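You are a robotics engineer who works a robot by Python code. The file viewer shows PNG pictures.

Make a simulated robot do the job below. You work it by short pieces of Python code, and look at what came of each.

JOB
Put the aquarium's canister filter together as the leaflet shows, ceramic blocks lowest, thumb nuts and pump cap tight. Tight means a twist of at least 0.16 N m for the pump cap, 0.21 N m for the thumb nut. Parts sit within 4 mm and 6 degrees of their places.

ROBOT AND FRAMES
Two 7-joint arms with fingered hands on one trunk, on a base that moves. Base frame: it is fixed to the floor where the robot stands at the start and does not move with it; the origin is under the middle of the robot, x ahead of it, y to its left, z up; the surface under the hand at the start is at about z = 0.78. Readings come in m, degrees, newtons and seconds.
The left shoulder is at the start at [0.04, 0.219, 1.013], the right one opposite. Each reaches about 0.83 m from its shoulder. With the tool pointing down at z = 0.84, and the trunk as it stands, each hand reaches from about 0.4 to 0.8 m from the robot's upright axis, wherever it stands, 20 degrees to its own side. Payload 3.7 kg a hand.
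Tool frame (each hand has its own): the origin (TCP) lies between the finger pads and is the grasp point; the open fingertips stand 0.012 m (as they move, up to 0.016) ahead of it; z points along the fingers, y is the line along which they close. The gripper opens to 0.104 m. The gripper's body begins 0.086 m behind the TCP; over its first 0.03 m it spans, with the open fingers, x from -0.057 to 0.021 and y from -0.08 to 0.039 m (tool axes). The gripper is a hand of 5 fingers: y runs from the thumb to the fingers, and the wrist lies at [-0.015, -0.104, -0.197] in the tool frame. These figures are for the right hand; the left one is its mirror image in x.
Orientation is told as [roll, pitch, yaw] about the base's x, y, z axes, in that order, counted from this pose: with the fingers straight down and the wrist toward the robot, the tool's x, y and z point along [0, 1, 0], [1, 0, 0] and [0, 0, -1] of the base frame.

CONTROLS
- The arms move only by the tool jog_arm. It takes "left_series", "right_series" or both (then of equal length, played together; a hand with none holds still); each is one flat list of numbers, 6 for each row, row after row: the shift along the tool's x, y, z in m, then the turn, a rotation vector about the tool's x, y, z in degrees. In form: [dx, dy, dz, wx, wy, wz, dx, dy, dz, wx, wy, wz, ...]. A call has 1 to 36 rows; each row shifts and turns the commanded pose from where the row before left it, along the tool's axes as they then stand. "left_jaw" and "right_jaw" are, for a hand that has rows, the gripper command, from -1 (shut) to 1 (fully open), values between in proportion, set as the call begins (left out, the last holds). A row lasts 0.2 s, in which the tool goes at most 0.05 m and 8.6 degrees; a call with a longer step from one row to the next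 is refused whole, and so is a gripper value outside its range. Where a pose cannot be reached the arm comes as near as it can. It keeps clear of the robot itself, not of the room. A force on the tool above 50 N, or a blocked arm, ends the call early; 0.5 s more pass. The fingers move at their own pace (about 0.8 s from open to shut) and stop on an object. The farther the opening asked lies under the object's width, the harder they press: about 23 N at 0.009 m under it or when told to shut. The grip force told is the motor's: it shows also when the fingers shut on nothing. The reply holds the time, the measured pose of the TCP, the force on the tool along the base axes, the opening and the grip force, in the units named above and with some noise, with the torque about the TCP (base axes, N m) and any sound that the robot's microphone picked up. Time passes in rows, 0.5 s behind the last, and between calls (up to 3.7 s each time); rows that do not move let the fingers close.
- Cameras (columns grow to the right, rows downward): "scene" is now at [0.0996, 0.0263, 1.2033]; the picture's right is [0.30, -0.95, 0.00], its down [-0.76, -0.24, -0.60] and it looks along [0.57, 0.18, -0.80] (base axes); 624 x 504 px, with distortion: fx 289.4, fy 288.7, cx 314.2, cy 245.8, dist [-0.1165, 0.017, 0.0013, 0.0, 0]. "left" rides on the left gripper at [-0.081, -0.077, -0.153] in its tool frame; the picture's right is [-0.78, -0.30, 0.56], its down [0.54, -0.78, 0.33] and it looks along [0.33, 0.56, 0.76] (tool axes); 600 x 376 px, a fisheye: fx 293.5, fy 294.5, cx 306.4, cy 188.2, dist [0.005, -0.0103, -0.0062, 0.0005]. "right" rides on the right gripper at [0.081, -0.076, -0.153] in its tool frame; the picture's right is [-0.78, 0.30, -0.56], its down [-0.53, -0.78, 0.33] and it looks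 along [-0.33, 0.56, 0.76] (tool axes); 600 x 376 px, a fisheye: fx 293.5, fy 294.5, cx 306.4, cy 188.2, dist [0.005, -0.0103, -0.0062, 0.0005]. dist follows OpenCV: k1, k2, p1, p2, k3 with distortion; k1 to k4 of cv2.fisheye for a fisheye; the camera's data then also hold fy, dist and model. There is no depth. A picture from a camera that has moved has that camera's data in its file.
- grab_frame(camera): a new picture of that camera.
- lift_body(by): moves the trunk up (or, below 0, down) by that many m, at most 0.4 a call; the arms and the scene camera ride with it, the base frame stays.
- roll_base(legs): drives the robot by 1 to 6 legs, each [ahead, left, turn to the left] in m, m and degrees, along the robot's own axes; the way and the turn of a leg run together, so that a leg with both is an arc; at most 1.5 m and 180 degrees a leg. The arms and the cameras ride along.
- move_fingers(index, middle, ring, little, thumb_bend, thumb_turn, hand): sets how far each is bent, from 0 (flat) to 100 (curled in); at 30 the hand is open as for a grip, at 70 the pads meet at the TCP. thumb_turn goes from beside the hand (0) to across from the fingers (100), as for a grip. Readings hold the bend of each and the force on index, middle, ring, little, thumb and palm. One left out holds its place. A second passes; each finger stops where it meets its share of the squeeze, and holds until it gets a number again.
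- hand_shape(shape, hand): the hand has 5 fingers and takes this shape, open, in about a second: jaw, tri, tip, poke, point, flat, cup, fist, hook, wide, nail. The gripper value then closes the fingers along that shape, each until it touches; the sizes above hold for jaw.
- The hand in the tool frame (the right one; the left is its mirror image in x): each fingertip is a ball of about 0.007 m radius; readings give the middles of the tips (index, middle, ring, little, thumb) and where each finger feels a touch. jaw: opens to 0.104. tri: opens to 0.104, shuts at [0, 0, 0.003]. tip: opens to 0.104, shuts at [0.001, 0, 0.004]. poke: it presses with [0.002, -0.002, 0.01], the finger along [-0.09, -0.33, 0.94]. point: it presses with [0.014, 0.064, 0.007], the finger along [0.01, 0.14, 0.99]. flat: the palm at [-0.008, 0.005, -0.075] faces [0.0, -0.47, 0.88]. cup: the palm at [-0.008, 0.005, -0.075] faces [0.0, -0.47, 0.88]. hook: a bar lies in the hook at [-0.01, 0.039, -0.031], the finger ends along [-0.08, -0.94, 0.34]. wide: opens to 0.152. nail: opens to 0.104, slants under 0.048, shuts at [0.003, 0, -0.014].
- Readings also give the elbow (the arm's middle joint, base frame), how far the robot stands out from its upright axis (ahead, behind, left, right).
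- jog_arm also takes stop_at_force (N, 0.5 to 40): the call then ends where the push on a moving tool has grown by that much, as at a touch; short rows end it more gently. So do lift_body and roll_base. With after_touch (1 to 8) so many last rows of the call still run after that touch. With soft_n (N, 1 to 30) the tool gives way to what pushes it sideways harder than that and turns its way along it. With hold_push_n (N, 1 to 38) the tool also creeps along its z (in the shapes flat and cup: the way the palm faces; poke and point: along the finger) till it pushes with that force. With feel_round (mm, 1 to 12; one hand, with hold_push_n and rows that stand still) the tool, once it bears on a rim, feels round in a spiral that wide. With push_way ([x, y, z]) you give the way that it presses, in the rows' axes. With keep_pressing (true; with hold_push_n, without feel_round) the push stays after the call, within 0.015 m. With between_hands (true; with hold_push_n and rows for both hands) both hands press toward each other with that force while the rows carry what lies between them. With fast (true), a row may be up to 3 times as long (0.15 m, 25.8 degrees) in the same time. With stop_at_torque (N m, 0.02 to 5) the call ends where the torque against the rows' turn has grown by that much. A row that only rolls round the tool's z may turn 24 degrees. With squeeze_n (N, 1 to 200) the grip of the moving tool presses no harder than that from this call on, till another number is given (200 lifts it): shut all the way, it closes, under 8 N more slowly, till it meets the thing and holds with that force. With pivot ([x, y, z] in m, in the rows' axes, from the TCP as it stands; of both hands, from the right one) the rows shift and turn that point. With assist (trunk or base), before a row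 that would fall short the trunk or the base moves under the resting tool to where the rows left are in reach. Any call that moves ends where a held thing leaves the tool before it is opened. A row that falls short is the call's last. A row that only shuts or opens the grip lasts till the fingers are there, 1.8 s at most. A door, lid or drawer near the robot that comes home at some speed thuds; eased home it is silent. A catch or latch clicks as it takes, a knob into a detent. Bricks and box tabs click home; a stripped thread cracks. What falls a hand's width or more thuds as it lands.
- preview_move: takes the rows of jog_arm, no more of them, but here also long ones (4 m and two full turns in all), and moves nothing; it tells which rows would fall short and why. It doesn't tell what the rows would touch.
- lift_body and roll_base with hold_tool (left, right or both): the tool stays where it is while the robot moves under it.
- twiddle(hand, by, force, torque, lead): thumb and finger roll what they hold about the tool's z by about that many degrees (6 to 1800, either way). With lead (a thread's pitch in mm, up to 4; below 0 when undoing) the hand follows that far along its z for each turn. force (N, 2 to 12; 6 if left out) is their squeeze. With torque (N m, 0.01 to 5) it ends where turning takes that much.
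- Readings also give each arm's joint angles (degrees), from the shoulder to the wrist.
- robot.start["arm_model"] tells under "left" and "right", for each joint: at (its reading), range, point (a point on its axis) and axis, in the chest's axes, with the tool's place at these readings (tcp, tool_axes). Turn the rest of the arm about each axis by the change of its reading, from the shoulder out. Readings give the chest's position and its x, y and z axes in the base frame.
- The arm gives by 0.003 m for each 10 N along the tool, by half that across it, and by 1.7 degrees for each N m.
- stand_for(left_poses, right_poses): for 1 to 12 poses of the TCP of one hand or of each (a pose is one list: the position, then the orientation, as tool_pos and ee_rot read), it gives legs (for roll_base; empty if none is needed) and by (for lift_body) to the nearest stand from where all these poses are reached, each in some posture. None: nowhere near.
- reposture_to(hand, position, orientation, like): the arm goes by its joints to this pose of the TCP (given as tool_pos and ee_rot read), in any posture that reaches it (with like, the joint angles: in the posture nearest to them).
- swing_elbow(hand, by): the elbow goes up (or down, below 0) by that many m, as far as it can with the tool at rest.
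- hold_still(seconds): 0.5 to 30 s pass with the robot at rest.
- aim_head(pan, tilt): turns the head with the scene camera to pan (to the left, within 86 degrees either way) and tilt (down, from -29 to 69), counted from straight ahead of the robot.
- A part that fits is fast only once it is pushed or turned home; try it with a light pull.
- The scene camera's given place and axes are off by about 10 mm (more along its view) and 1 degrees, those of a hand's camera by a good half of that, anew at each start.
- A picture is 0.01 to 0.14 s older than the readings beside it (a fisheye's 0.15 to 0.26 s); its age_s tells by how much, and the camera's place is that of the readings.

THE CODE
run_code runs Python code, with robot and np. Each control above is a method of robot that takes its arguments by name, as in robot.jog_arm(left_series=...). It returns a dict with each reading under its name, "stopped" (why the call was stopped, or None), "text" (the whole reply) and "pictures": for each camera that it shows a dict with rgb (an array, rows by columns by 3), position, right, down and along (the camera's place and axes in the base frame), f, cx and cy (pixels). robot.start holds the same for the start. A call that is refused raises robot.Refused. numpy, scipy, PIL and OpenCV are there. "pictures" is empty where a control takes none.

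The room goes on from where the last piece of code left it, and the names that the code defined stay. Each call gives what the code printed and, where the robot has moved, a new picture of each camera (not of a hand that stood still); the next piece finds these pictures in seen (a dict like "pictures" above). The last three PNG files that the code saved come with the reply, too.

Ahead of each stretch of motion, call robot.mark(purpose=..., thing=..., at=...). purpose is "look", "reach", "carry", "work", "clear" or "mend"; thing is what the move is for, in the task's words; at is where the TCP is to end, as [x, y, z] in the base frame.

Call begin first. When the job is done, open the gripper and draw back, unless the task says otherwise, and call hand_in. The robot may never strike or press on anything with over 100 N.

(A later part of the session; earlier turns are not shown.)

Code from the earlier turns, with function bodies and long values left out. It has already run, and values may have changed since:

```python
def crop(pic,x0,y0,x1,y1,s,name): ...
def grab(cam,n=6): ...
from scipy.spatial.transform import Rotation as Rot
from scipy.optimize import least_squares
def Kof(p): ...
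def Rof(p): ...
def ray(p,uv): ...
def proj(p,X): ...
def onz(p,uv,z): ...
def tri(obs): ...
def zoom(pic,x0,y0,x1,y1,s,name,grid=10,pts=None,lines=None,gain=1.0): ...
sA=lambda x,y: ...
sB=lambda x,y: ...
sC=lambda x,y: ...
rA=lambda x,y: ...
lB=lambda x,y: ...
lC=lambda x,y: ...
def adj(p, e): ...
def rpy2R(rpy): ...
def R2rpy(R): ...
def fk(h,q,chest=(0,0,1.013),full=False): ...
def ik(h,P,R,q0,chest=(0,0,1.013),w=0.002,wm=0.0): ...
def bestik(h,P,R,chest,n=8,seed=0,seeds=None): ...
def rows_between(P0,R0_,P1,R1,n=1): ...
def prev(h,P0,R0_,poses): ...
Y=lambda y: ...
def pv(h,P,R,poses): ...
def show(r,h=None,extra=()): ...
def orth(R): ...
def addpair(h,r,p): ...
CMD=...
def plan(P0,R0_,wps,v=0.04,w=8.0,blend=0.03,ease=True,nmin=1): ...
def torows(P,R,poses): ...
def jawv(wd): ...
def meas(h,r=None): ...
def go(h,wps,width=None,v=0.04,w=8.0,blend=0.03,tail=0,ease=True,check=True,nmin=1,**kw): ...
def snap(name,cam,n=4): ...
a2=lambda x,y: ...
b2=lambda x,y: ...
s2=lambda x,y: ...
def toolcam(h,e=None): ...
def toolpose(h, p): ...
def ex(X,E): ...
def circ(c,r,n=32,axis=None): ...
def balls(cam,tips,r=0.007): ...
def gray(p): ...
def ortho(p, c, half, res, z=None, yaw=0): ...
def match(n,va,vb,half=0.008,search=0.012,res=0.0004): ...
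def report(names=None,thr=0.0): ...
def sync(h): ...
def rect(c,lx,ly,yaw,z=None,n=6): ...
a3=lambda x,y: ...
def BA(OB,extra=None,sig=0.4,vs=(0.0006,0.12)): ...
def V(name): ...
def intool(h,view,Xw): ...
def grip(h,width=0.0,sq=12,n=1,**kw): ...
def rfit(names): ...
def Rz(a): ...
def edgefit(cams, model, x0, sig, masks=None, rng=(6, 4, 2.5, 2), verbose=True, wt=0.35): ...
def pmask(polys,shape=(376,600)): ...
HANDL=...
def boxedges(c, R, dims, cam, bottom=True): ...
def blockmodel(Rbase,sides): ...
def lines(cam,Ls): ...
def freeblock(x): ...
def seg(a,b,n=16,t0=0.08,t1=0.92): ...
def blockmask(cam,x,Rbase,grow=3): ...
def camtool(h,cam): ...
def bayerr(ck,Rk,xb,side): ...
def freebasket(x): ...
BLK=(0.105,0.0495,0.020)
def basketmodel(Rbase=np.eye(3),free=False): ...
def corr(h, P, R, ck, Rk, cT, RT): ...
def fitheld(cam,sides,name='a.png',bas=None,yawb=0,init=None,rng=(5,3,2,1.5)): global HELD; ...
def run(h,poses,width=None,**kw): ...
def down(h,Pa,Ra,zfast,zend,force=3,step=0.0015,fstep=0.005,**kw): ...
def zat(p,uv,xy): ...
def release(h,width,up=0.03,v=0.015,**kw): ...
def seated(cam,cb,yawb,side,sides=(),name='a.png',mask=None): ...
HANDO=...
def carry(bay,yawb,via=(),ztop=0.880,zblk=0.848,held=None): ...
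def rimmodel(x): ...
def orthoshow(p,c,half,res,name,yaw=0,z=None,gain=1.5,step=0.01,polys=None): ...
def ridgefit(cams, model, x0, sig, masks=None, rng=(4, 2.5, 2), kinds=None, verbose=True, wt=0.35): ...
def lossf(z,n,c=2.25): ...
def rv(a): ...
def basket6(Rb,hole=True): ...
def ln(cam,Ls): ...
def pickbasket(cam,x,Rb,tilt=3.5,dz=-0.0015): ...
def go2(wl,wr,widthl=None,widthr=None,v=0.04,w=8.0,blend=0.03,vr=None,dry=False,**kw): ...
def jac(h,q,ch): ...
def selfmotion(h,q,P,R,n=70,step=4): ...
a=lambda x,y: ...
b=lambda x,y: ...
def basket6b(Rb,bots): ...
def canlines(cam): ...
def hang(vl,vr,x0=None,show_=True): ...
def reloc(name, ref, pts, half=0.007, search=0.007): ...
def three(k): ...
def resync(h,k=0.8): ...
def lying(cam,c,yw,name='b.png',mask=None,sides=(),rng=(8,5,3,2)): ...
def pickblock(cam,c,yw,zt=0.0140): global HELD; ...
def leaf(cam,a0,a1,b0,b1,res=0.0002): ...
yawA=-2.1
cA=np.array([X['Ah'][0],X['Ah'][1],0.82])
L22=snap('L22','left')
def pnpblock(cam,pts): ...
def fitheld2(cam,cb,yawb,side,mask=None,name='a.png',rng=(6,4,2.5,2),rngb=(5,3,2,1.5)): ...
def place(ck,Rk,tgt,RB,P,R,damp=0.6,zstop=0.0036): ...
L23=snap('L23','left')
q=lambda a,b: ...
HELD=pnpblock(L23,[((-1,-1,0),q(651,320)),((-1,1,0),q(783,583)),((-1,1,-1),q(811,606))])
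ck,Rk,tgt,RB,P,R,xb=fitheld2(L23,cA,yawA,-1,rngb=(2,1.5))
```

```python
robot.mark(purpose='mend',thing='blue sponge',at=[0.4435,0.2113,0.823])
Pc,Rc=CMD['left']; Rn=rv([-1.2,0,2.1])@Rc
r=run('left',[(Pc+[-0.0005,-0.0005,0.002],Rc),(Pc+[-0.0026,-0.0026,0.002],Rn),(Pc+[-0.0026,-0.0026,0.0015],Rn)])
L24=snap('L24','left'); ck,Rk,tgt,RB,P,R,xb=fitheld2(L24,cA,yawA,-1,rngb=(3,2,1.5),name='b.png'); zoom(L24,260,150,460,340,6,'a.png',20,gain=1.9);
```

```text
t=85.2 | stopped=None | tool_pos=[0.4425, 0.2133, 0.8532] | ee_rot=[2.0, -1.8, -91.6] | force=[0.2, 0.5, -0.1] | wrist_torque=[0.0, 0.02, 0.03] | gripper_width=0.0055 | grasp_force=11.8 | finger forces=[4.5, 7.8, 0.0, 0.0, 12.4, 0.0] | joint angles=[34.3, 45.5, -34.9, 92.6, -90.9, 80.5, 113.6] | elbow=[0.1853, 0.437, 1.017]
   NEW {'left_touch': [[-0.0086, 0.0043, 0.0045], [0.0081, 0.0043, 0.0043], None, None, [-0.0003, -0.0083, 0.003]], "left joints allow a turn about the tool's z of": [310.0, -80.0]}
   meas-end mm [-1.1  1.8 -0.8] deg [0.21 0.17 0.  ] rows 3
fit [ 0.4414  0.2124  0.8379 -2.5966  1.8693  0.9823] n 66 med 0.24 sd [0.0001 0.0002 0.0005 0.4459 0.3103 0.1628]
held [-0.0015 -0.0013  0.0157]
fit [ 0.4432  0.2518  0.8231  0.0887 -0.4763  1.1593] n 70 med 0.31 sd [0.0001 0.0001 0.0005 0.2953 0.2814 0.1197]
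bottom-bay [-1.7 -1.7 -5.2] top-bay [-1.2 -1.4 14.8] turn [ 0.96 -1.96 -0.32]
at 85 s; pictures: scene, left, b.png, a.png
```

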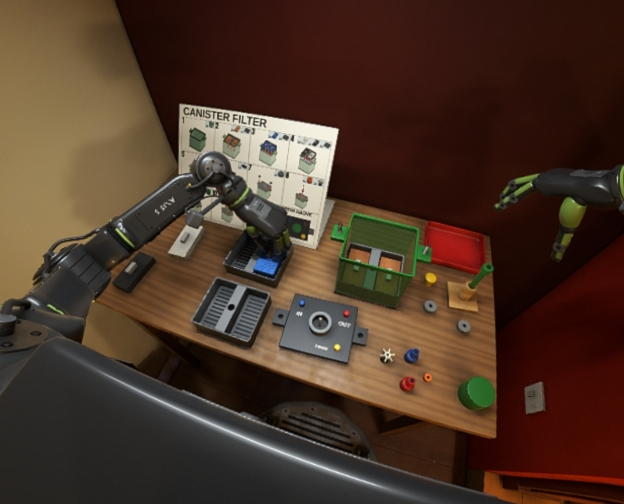

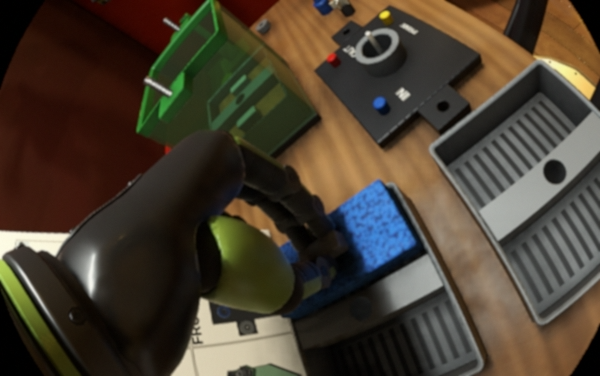

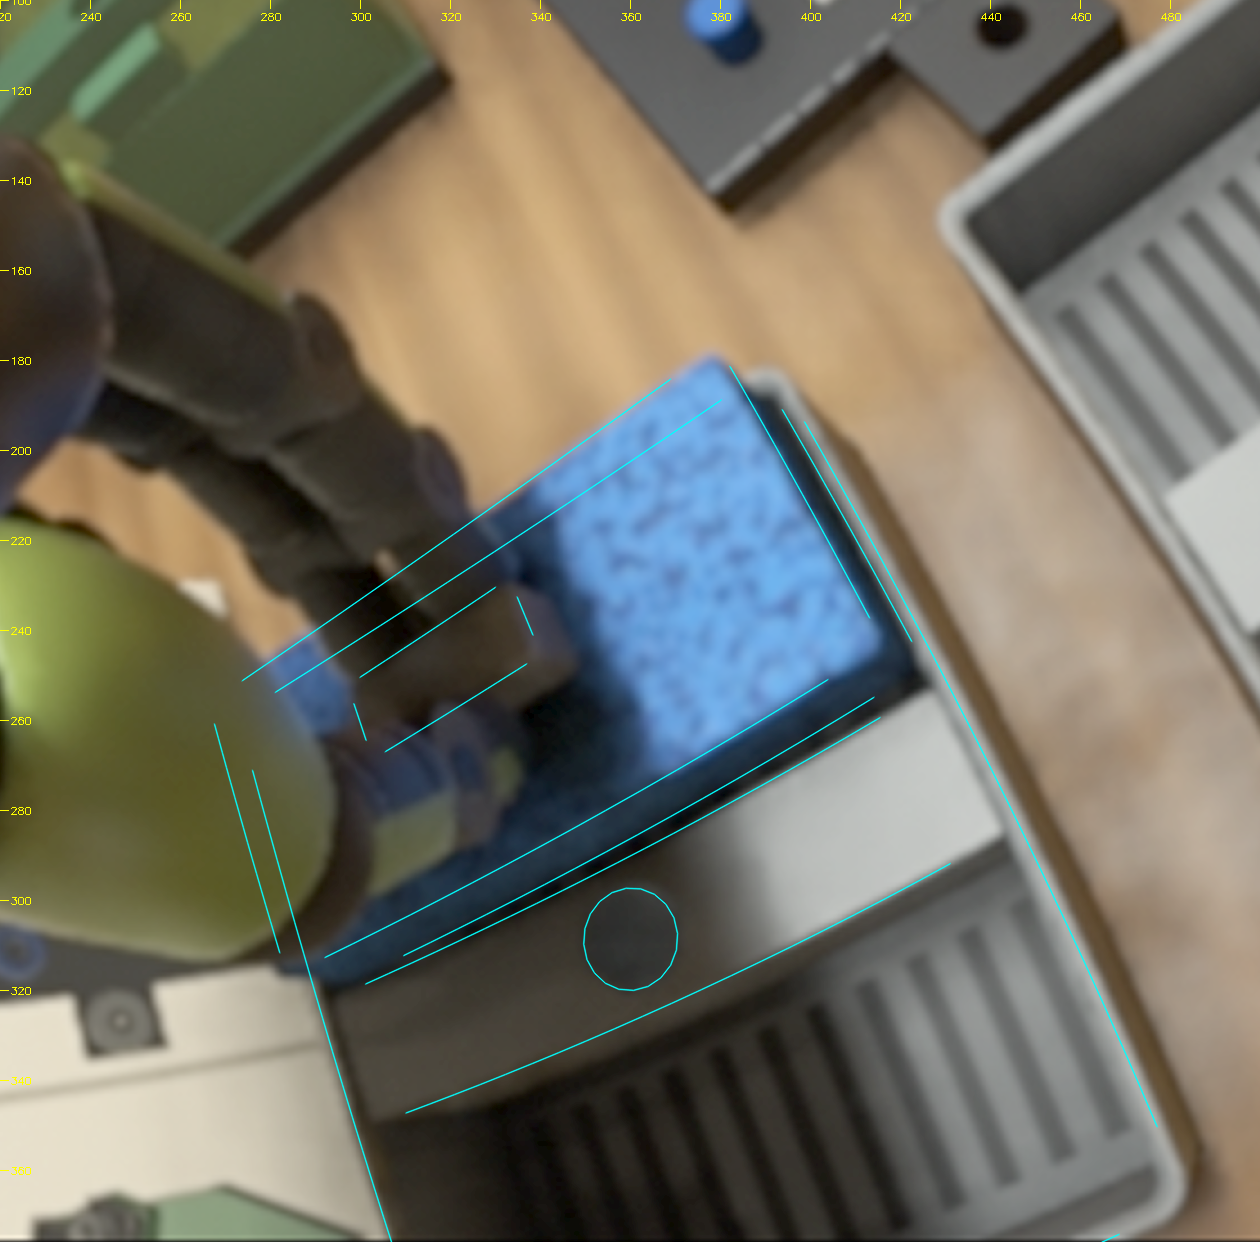

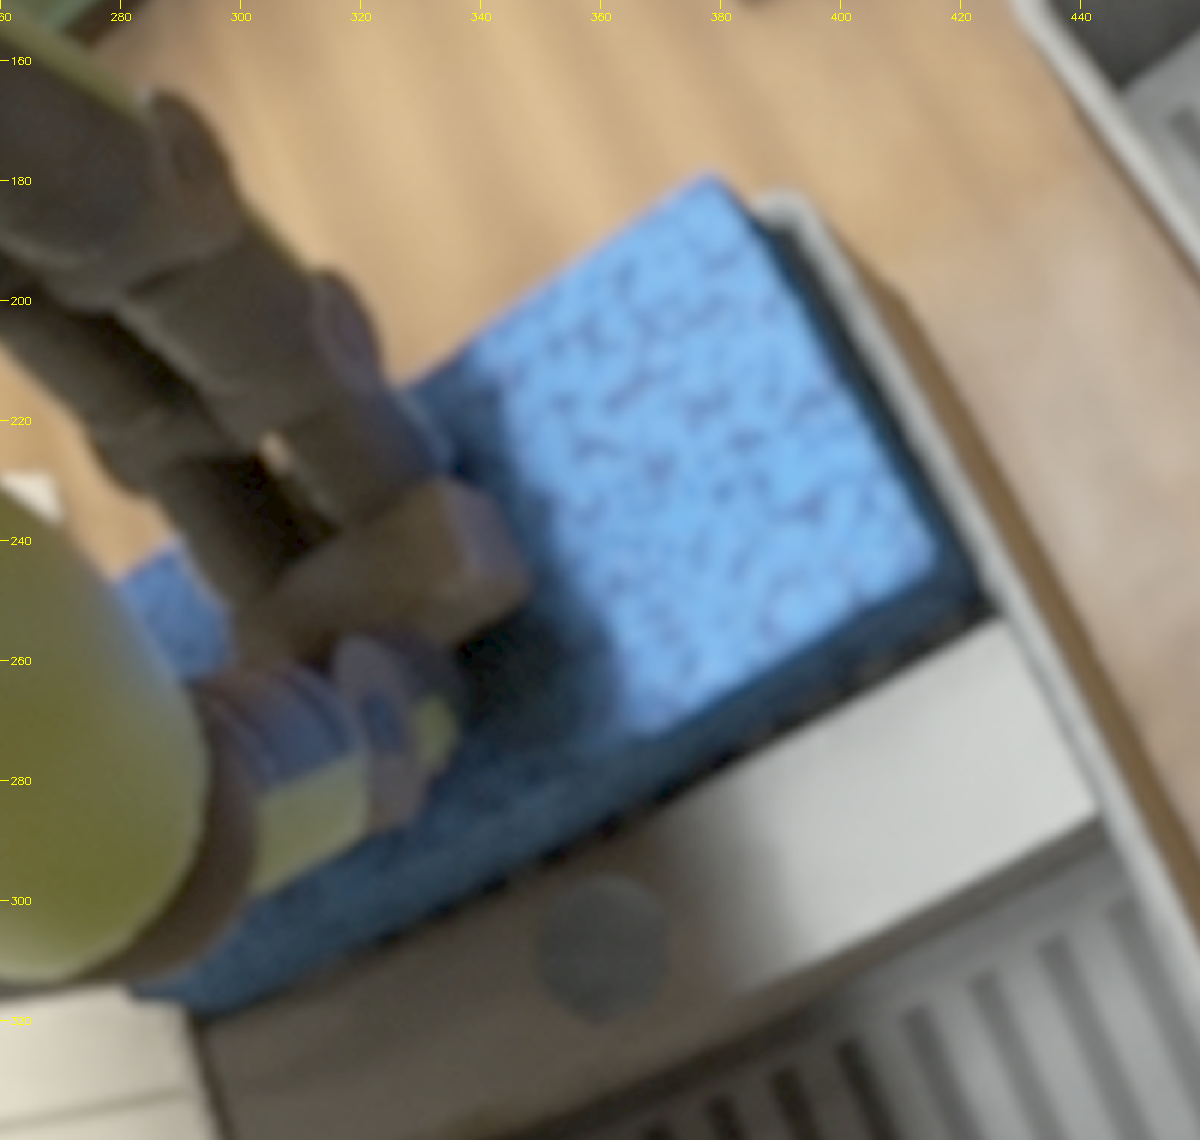

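```python
robot.mark(purpose='carry',thing='blue sponge',at=[0.4435,0.2113,0.823])
Pc,Rc=CMD['left']; Rn=rv([0,0,-0.9])@Rc; Pa=Pc+[0.0008,-0.0002,0]
poses=[(Pa,Rn)]+[(np.r_[Pa[:2],z],Rn) for z in np.r_[Pa[2]-np.array([.002,.004,.007]),np.linspace(Pa[2]-.011,0.8235,6)]]
r=run('left',poses,stop_at_force=5)
L25=snap('L25','left'); zoom(L25,220,100,500,376,4,'a.png',20,gain=1.8);
```

```text
t=87.9 | stopped=None | tool_pos=[0.4426, 0.212, 0.8217] | ee_rot=[1.9, -2.0, -92.6] | force=[0.2, 0.0, 0.4] | wrist_torque=[-0.02, -0.01, -0.02] | gripper_width=0.0051 | grasp_force=12.3 | finger forces=[4.0, 8.2, 0.0, 0.0, 12.3, 0.0] | joint angles=[32.6, 43.9, -36.3, 89.1, -92.0, 78.4, 109.1] | elbow=[0.1809, 0.4294, 1.0054]
   NEW {'left_touch': [[-0.0089, 0.0048, 0.0042], [0.0074, 0.0035, 0.0035], None, None, [0.0006, -0.0081, 0.0022]], "left joints allow a turn about the tool's z of": [310.0, -80.0]}
   meas-end mm [-1.8  0.7 -1.8] deg [ 0.02  0.28 -0.1 ] rows 10
at 88 s; pictures: scene, left, a.png
```

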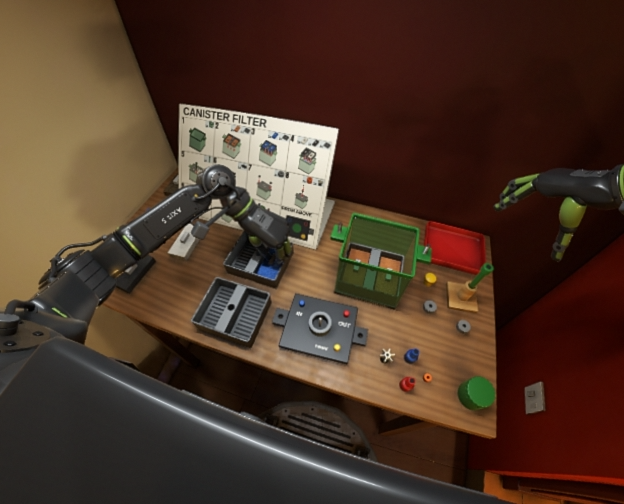

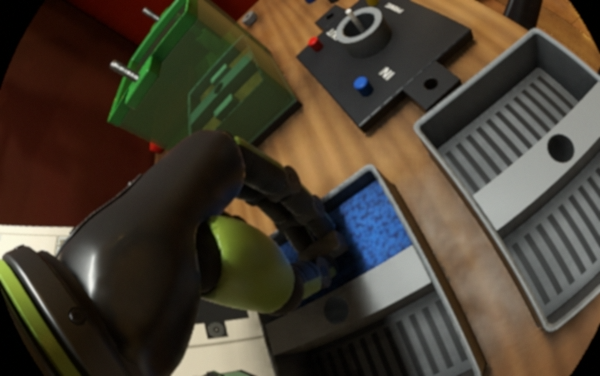

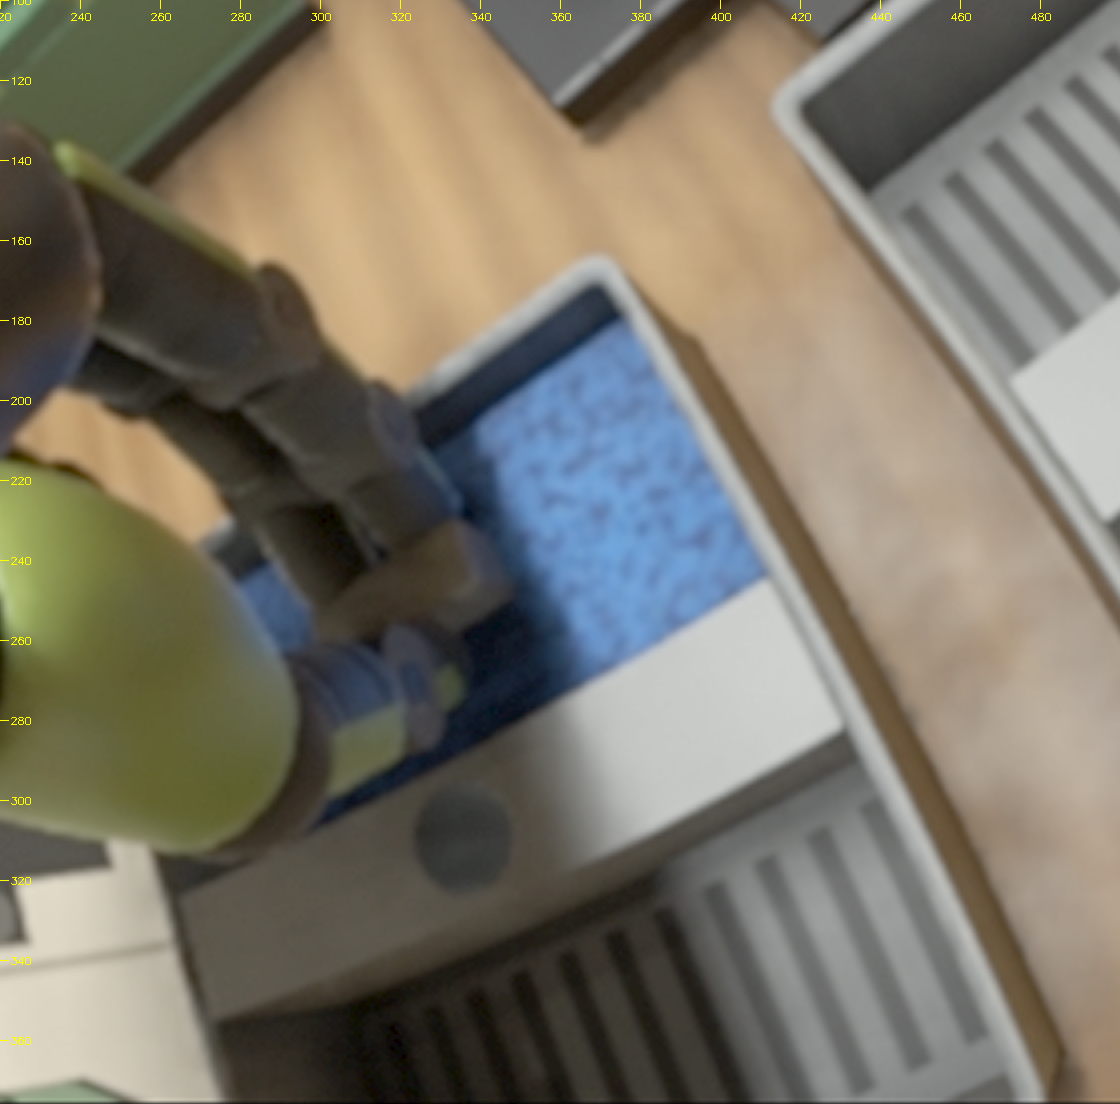

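```python
robot.mark(purpose='clear',thing='blue sponge',at=[0.444,0.211,0.85])
r=release('left',0.0125,0.028)
THING='second blue sponge'
robot.mark(purpose='reach',thing=THING,at=[0.451,0.617,0.815])
r=go('left',[([0.42,0.26,0.88],Y(-110)),([0.37,0.40,0.90],Y(-180)),([0.425,0.56,0.885],Y(-250)),([0.451,0.6175,0.868],Y(-270)),([0.451,0.6175,0.838],Y(-271))],width=0.03,v=0.04,blend=0.04)
if r:
    print(r['stands out']); L26=snap('L26','left'); c,yw=lying(L26,[.451,.617],-2.2)
```

```text
t=89.9 | stopped=None | tool_pos=[0.4447, 0.2115, 0.8495] | ee_rot=[1.9, -2.0, -92.5] | force=[-0.1, 0.3, 0.1] | wrist_torque=[-0.01, 0.01, -0.01] | gripper_width=0.0123 | grasp_force=0.1 | finger forces=[0.1, 0.0, 0.1, 0.1, 0.1, 0.0] | joint angles=[34.9, 44.9, -35.7, 91.5, -90.8, 80.7, 112.3] | elbow=[0.186, 0.4364, 1.0168]
   NEW {"left joints allow a turn about the tool's z of": [310.0, -80.0]}
   meas-end mm [ 0.3  0.2 -2. ] deg [ 0.02  0.28 -0.  ] rows 5
t=95.5 | stopped=None | tool_pos=[0.4509, 0.618, 0.8373] | ee_rot=[0.0, 0.0, 89.3] | force=[0.0, 0.3, 0.2] | wrist_torque=[-0.01, 0.0, 0.02] | gripper_width=0.0284 | grasp_force=0.1 | finger forces=[0.0, 0.0, 0.0, 0.0, 0.1, 0.0] | joint angles=[79.2, 68.8, -106.6, 72.5, -125.2, 70.4, -71.4] | elbow=[0.1695, 0.5055, 1.1695]
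   NEW {"left joints allow a turn about the tool's z of": [60.0, -50.0]}
   meas-cmd mm [-0.1  0.5 -0.7] deg [0.  0.  0.3] rows 25
[0.561, 0.32, 0.678, 0.57]
fit [0.4508 0.6165 0.8004 0.3422 0.2141 0.4182] n 75 med 0.2 sd [0.0001 0.0002 0.0004 0.2874 0.3879 0.1904]
in tool [ 0.0003 -0.001   0.0356] yaw -1.7817990076408001 hand [-0.1045 -0.0044 89.1993]
at 96 s; pictures: scene, left, b.png
```

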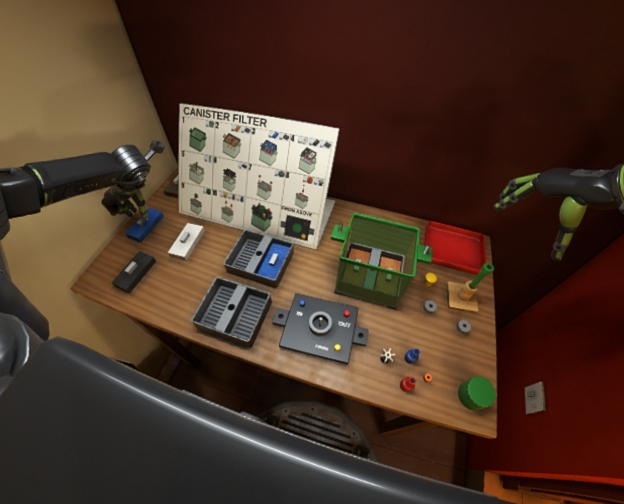

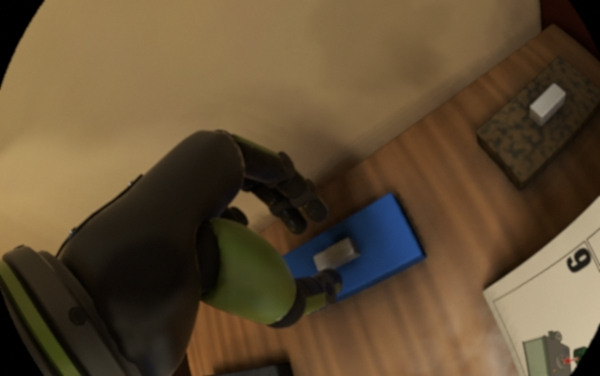

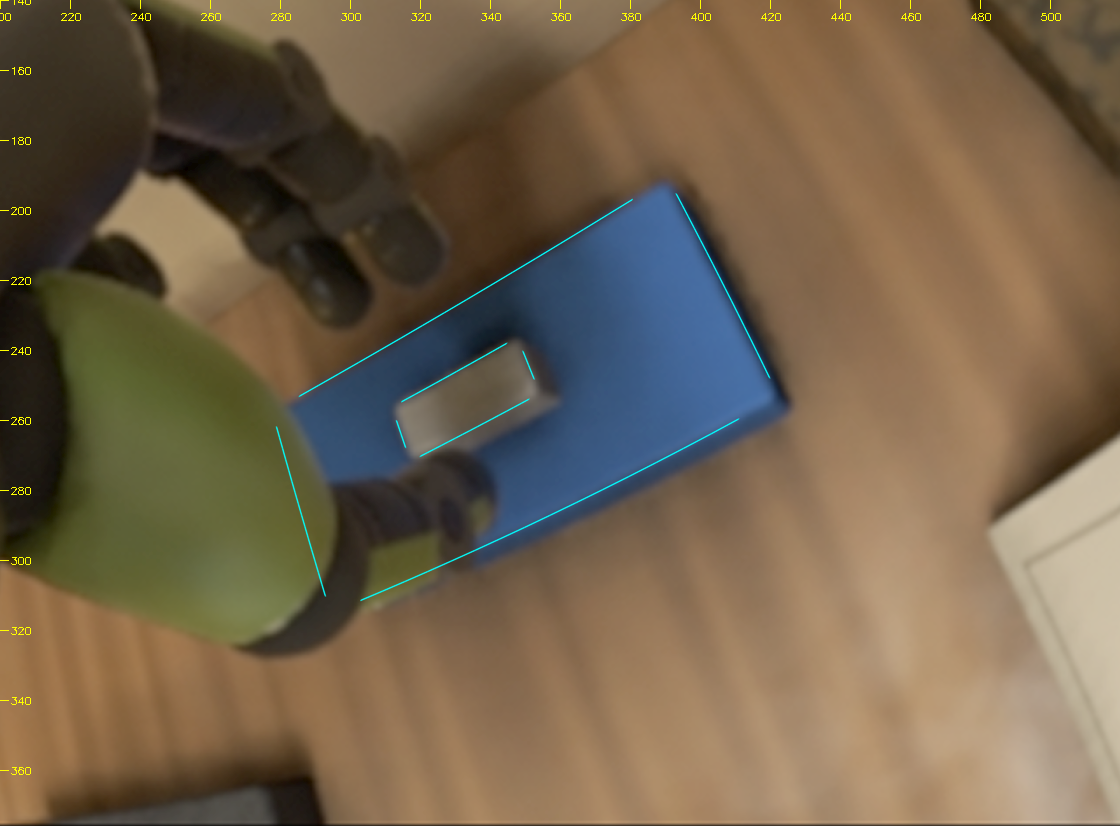

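```python
r=pickblock(L26,c,yw,zt=0.0135)
cA=np.array([0.4443,0.2522,0.82]); yawA=-1.6
if r and r['left_grasp_force']>9:
    r=carry(cA+Rz(yawA)@[0,0.038,0],yawA,zblk=0.847)
    if r:
        L27=snap('L27','left'); ck,Rk,tgt,RB,P,R,xb=fitheld2(L27,cA,yawA,1)
```

```text
t=97.3 | stopped=None | tool_pos=[0.4502, 0.6184, 0.8157] | ee_rot=[0.1, 0.1, 88.8] | force=[-0.2, -0.4, -0.1] | wrist_torque=[-0.04, 0.0, 0.0] | gripper_width=0.0284 | grasp_force=0.0 | finger forces=[0.1, 0.0, 0.0, 0.0, 0.0, 0.0] | joint angles=[76.4, 67.1, -107.0, 70.0, -125.3, 67.4, -70.4] | elbow=[0.1777, 0.5049, 1.1591]
   NEW {"left joints allow a turn about the tool's z of": [60.0, -50.0]}
   meas-cmd mm [-0.6  0.7 -0.2] deg [-0.1   0.1  -0.22] rows 4
t=98.6 | stopped=None | tool_pos=[0.4507, 0.6181, 0.8159] | ee_rot=[0.1, 0.1, 88.8] | force=[-0.4, -0.7, 0.4] | wrist_torque=[0.05, -0.02, -0.02] | gripper_width=0.0059 | grasp_force=12.0 | finger forces=[3.5, 3.9, 0.0, 0.1, 7.6, 0.0] | joint angles=[76.5, 67.0, -107.0, 70.0, -125.2, 67.4, -70.4] | elbow=[0.1777, 0.5049, 1.1591] | fingertips=[[-0.0093, 0.0122, 0.0044], [0.0089, 0.012, 0.0039], [0.0247, -0.0075, -0.0575], [0.0354, -0.0078, -0.0632], [0.0, -0.0101, 0.0033]]
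   NEW {'left_mean force': [0.01, 0.13, 0.36], 'left_touch': [[-0.0097, 0.0058, 0.0034], [0.0088, 0.0057, 0.0042], None, None, [0.0004, -0.0055, 0.004]], 'right_mean force': [-0.14, 0.07, 0.03], "left joints allow a turn about the tool's z of": [60.0, -50.0]}
t=102.3 | stopped=None | tool_pos=[0.4465, 0.2926, 0.8563] | ee_rot=[-0.1, -0.2, 90.3] | force=[0.4, 0.0, -0.5] | wrist_torque=[0.0, -0.02, 0.04] | gripper_width=0.0055 | grasp_force=11.7 | finger forces=[5.6, 6.5, 0.1, 0.0, 12.1, 0.1] | joint angles=[82.5, 42.8, -106.5, 102.1, -117.5, 103.4, -26.7] | elbow=[0.282, 0.4217, 1.1605]
   NEW {'left_touch': [[-0.0086, 0.0068, 0.0042], [0.0071, 0.007, 0.0035], None, None, [-0.0003, -0.0057, 0.0022]], "left joints allow a turn about the tool's z of": [120.0, -230.0]}
   meas-cmd mm [ 1.2  0.4 -3.2] deg [ 0.2 -0.1 -0.1] rows 14
fit [ 0.4474  0.2879  0.8428 12.9402 -7.6618  1.2201] n 69 med 0.24 sd [0.0001 0.0002 0.0005 0.37   0.3418 0.1498]
held [-0.0004 -0.0041  0.0141]
fit [ 0.4461  0.2517  0.8203  0.0081 -0.0415  0.6998] n 80 med 0.34 sd [0.0001 0.0001 0.0005 0.2922 0.2656 0.1297]
bottom-bay [3.5 2.8 3.2] top-bay [ 0.7 -1.7 22.5] turn [-13.06   8.03  -0.37]
at 102 s; pictures: scene, left, a.png
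```

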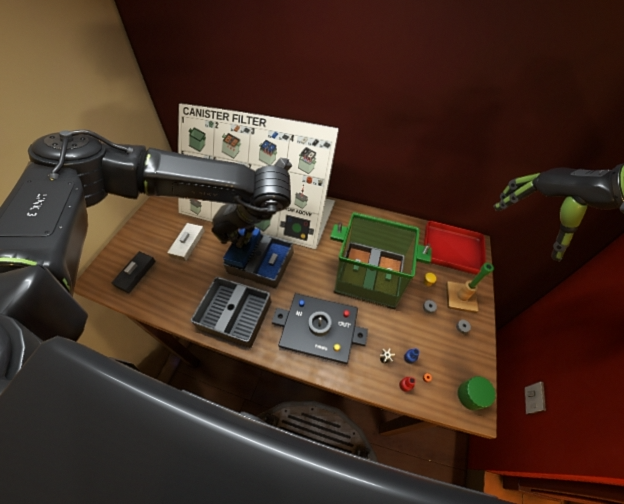

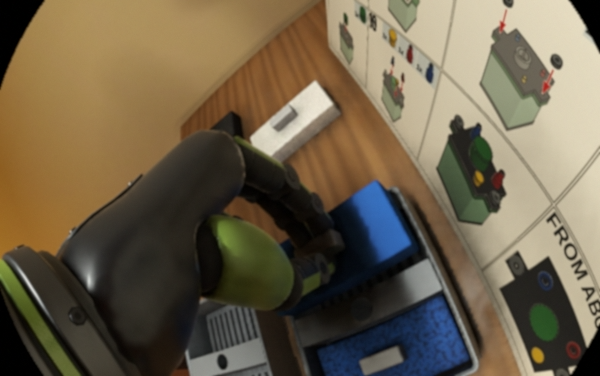

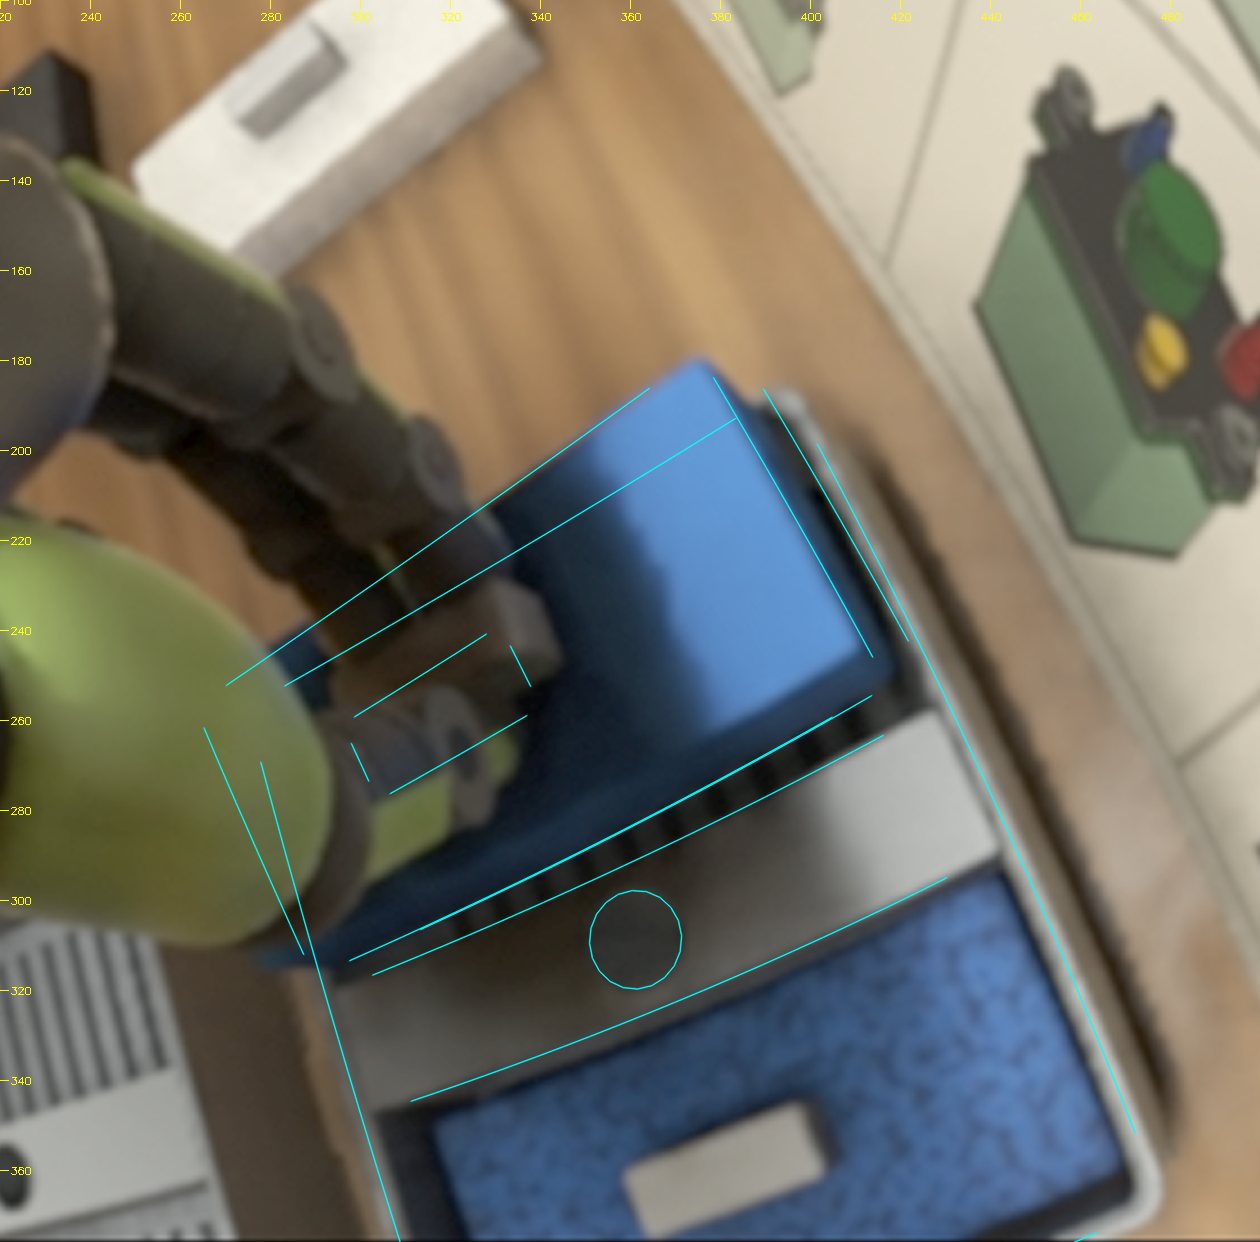

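```python
def pnp2(cam,pts,lns=(),zt=0.0135):
    P,R=camtool('left',cam); y0=R2rpy(R)[2]; Rb=R@(Y(-90).T if y0<0 else Y(90).T); c0=P+R@[0,-0.001,zt]
    D=np.array([BLK[0]/2,BLK[1]/2,BLK[2]]); L=np.array([p for p,_ in pts])*D; U=np.array([u for _,u in pts])
    def f(x):
        T=lambda p:p@(Rb@rv(x[3:])).T+c0+x[:3]; r=[x[:3]/[.002,.001,.001],x[3:]/[1.5,1.5,6],((proj(cam,T(L))-U)/0.5).ravel()]
        for a,b,u in lns:
            A,B=T(np.array(a)*D),T(np.array(b)*D); n=np.cross(A-cam['position'],B-cam['position']); n/=np.linalg.norm(n); r.append([n@ray(cam,u)*293/0.5])
        return np.concatenate(r)
    s=least_squares(f,np.zeros(6),x_scale=[.001]*3+[1]*3); print(s.x,(s.fun[6:]*.5).round(1))
    ck=c0+s.x[:3]; Rk=Rb@rv(s.x[3:]); globals()['HELD']=(R.T@(ck-P),R.T@Rk); print('held',HELD[0]); return ck,Rk
def rel(ck,Rk,tgt,RB):
    if (Rk.T@RB)[0,0]<0: RB=RB@Rz(180)
    print('bottom-bay',((ck+Rk@[0,0,-.02]-tgt)*1000).round(1),'top-bay',((ck-tgt)*1000).round(1),'turn',Rot.from_matrix(RB@Rk.T).as_rotvec(degrees=True).round(2))
zoom(L27,260,150,460,340,6,'a.png',20,gain=2.4)
q=lambda a,b:(220+a/4.5,100+b/4.5)
ck,Rk=pnp2(L27,[((1,1,0),q(700,353)),((1,-1,0),q(863,643)),((1,-1,-1),q(895,683))],[((1,-1,-1),(-1,-1,-1),q(600,838)),((1,-1,-1),(-1,-1,-1),q(400,938)),((1,1,0),(-1,1,0),q(283,640))]); rel(ck,Rk,tgt,RB)
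zoom(L27,260,150,460,340,6,'b.png',20,gain=2.4,lines=lines(L27,blockmodel(Rk,[('x',1),('y',-1)])(np.r_[ck,0,0,0])));
```

```text
[-0.0016  0.0013 -0.0009 -2.5564  0.4633  1.0723] [ 0.4  0.5 -0.6  0.9  0.3 -1.6  0.9  0.8 -1.5]
held [0.0016 0.0003 0.0144]
bottom-bay [-1.4  1.9  2.2] top-bay [-1.3  2.7 22.2] turn [ 2.25 -0.4  -2.22]
at 102 s; pictures: a.png, b.png
```

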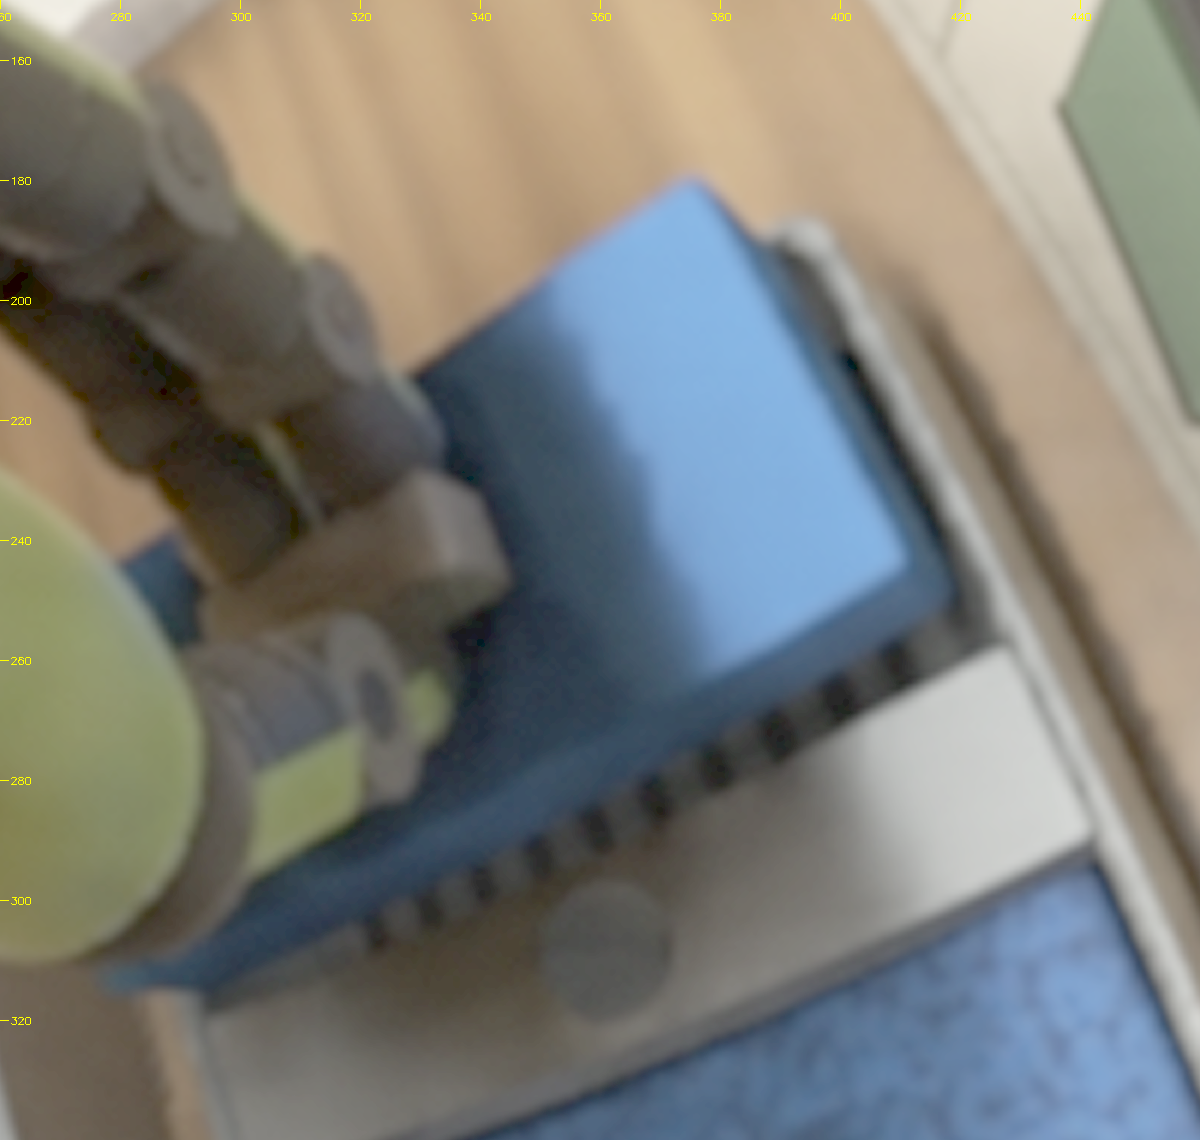

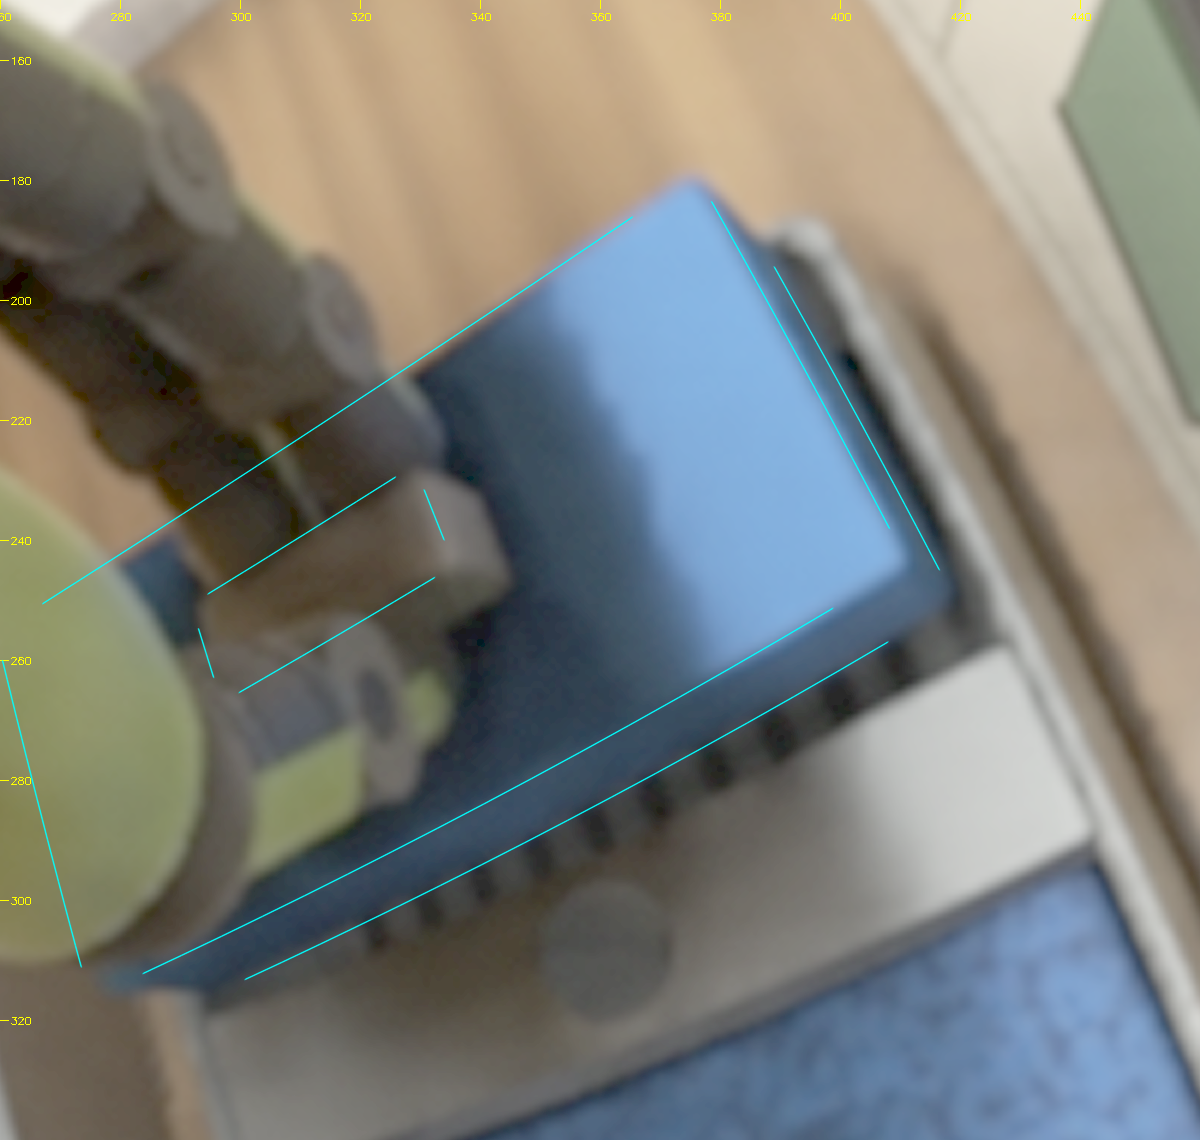

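```python
Pc,Rc=CMD['left']; Rn=rv([0.8,0,-2.0])@Rc; Pa=Pc+[0.0014,-0.0022,0]
def lower(Pa,Rn,zend,first=True):
    Pc,Rc=CMD['left']
    poses=[(Pa,Rn),(Pa,Rn)]+[(np.r_[Pa[:2],z],Rn) for z in np.r_[Pa[2]-np.array([.002,.004,.006,.009]),np.linspace(Pa[2]-.013,zend,6)]]
    r=run('left',poses,stop_at_force=5)
    if r['stopped']: CMD['left']=(np.r_[Pa[:2],r['left_tool_pos'][2]+0.001],Rn)
    return r
r=lower(Pa,Rn,0.8245)
L28=snap('L28','left'); zoom(L28,220,100,500,376,4,'a.png',20,gain=2);
```

```text
t=105.1 | stopped=None | tool_pos=[0.4471, 0.2913, 0.8228] | ee_rot=[0.3, -0.8, 88.5] | force=[0.3, 0.1, 0.1] | wrist_torque=[0.02, 0.0, 0.02] | gripper_width=0.0054 | grasp_force=12.0 | finger forces=[5.5, 6.5, 0.1, 0.1, 12.2, 0.1] | joint angles=[79.0, 40.8, -108.3, 99.2, -120.7, 100.2, -26.9] | elbow=[0.2857, 0.4092, 1.142]
   NEW {'left_touch': [[-0.0084, 0.0072, 0.004], [0.0079, 0.0062, 0.0045], None, None, [-0.0009, -0.005, 0.0031]], "left joints allow a turn about the tool's z of": [120.0, -230.0]}
   meas-end mm [ 0.4  1.3 -1.7] deg [0.01 0.29 0.1 ] rows 12
at 105 s; pictures: scene, left, a.png
```

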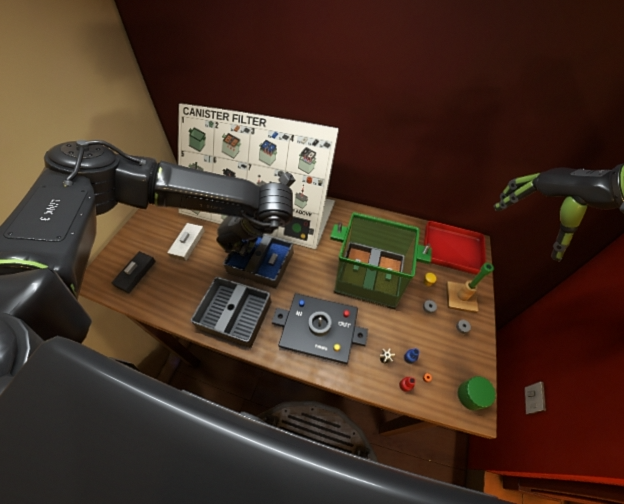

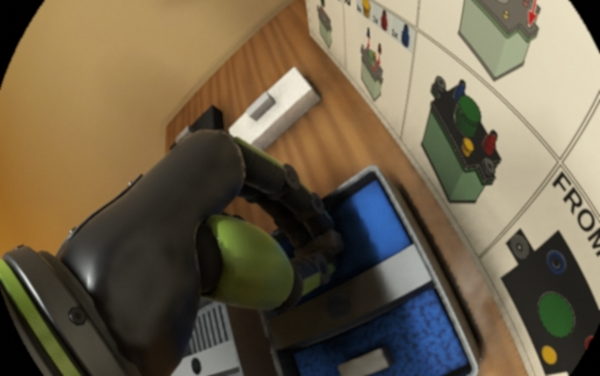

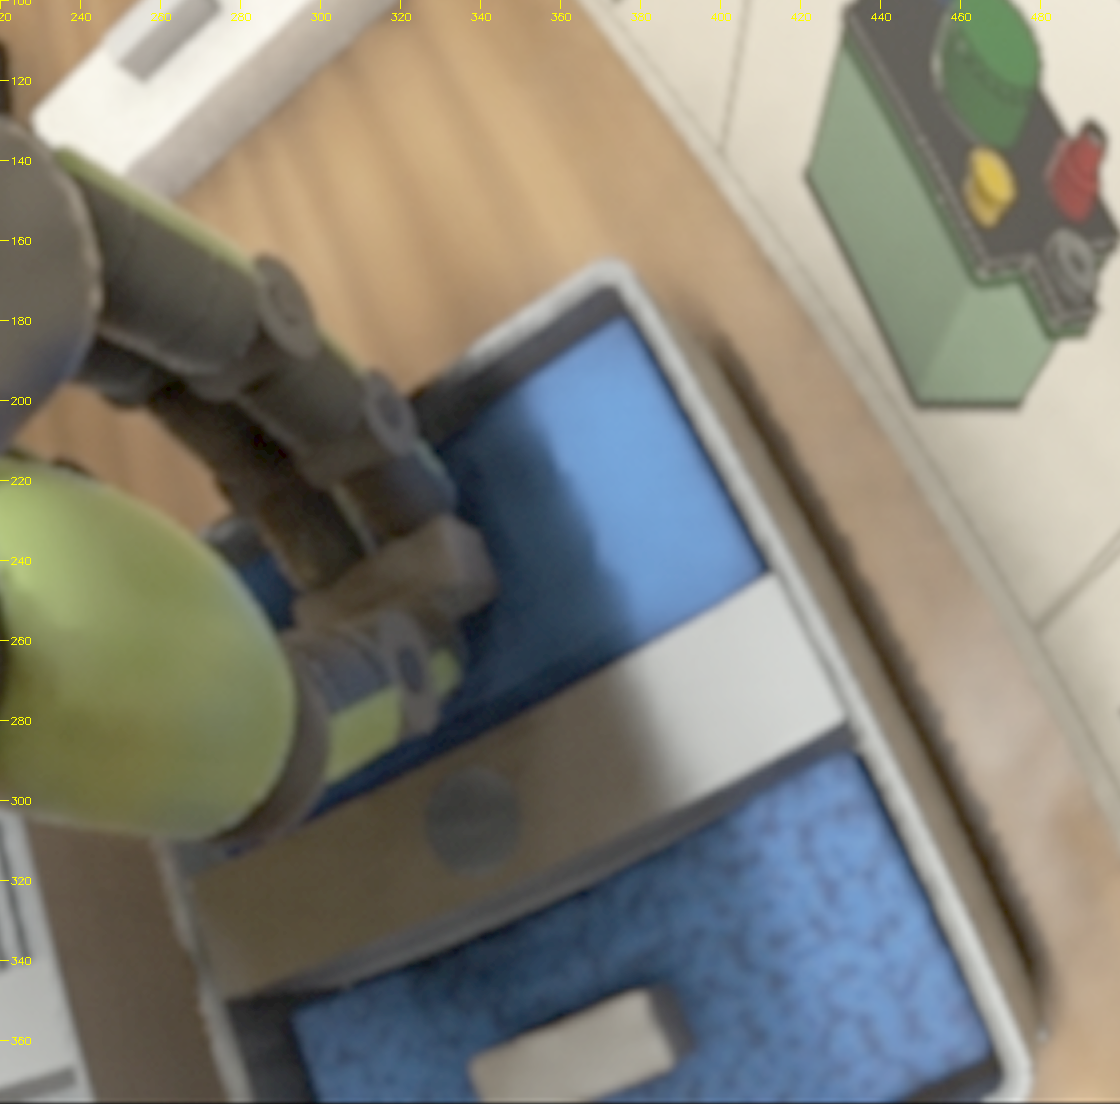

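```python
robot.mark(purpose='clear',thing='second blue sponge',at=[0.447,0.29,0.85])
r=release('left',0.0125,0.026)
robot.mark(purpose='reach',thing='second basket',at=[0.439,0.252,0.82])
r=go('left',[([0.43,0.28,0.862],Y(115)),([0.415,0.268,0.868],Y(180)),([0.438,0.252,0.862],Y(-105)),([0.439,0.252,0.843],Y(-91.3))],width=0.0245,v=0.03,blend=0.015)
def fitbasket(cam,cb,yawb,mask=None,name='a.png'):
    m=basket6(Rz(yawb)); x=ridgefit(cam,m,np.r_[cb,0,0,0],[.003,.003,.001,.5,.5,2],HANDO if mask is None else mask,rng=(6,4,2.5,2))
    zoom(cam,220,120,480,376,4.5,name,20,gain=1.8,lines=ln(cam,m(x))); P,R=camtool('left',cam); print('in tool',R.T@(x[:3]-P),R2rpy(R),P); return x
if r:
    L29=snap('L29','left'); x=fitbasket(L29,cA,yawA)
```

```text
t=107.1 | stopped=None | tool_pos=[0.4465, 0.2903, 0.8489] | ee_rot=[0.2, -0.6, 88.4] | force=[-0.5, 0.9, 0.4] | wrist_torque=[-0.04, 0.0, 0.0] | gripper_width=0.0131 | grasp_force=0.0 | finger forces=[0.0, 0.0, 0.0, 0.1, 0.1, 0.1] | joint angles=[81.7, 42.2, -107.2, 101.7, -119.0, 102.7, -27.7] | elbow=[0.2874, 0.419, 1.1559]
   NEW {"left joints allow a turn about the tool's z of": [120.0, -230.0]}
   meas-end mm [-0.2  0.3 -1.6] deg [-0.19  0.2   0.  ] rows 5
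t=112.5 | stopped=None | tool_pos=[0.4384, 0.252, 0.8416] | ee_rot=[-0.2, 0.2, -91.5] | force=[-0.8, 0.5, -0.8] | wrist_torque=[-0.02, 0.0, 0.0] | gripper_width=0.0248 | grasp_force=0.0 | finger forces=[0.1, 0.0, 0.1, 0.1, 0.1, 0.0] | joint angles=[77.0, 59.1, -100.8, 88.9, -57.3, 54.7, 100.7] | elbow=[0.2124, 0.4839, 1.1525]
   NEW {"left joints allow a turn about the tool's z of": [300.0, -40.0]}
   meas-cmd mm [-0.6  0.  -1.4] deg [ 0.2  0.2 -0.2] rows 25
fit [ 0.4441  0.253   0.8202  0.5528 -0.7505  1.6261] n 95 med 0.21 sd [0.0001 0.0001 0.0002 0.2222 0.2869 0.0806]
in tool [ 0.0053 -0.0011  0.0199] [ -0.244    0.1157 -91.4601] [0.4389 0.252  0.8401]
at 113 s; pictures: scene, left, a.png
```

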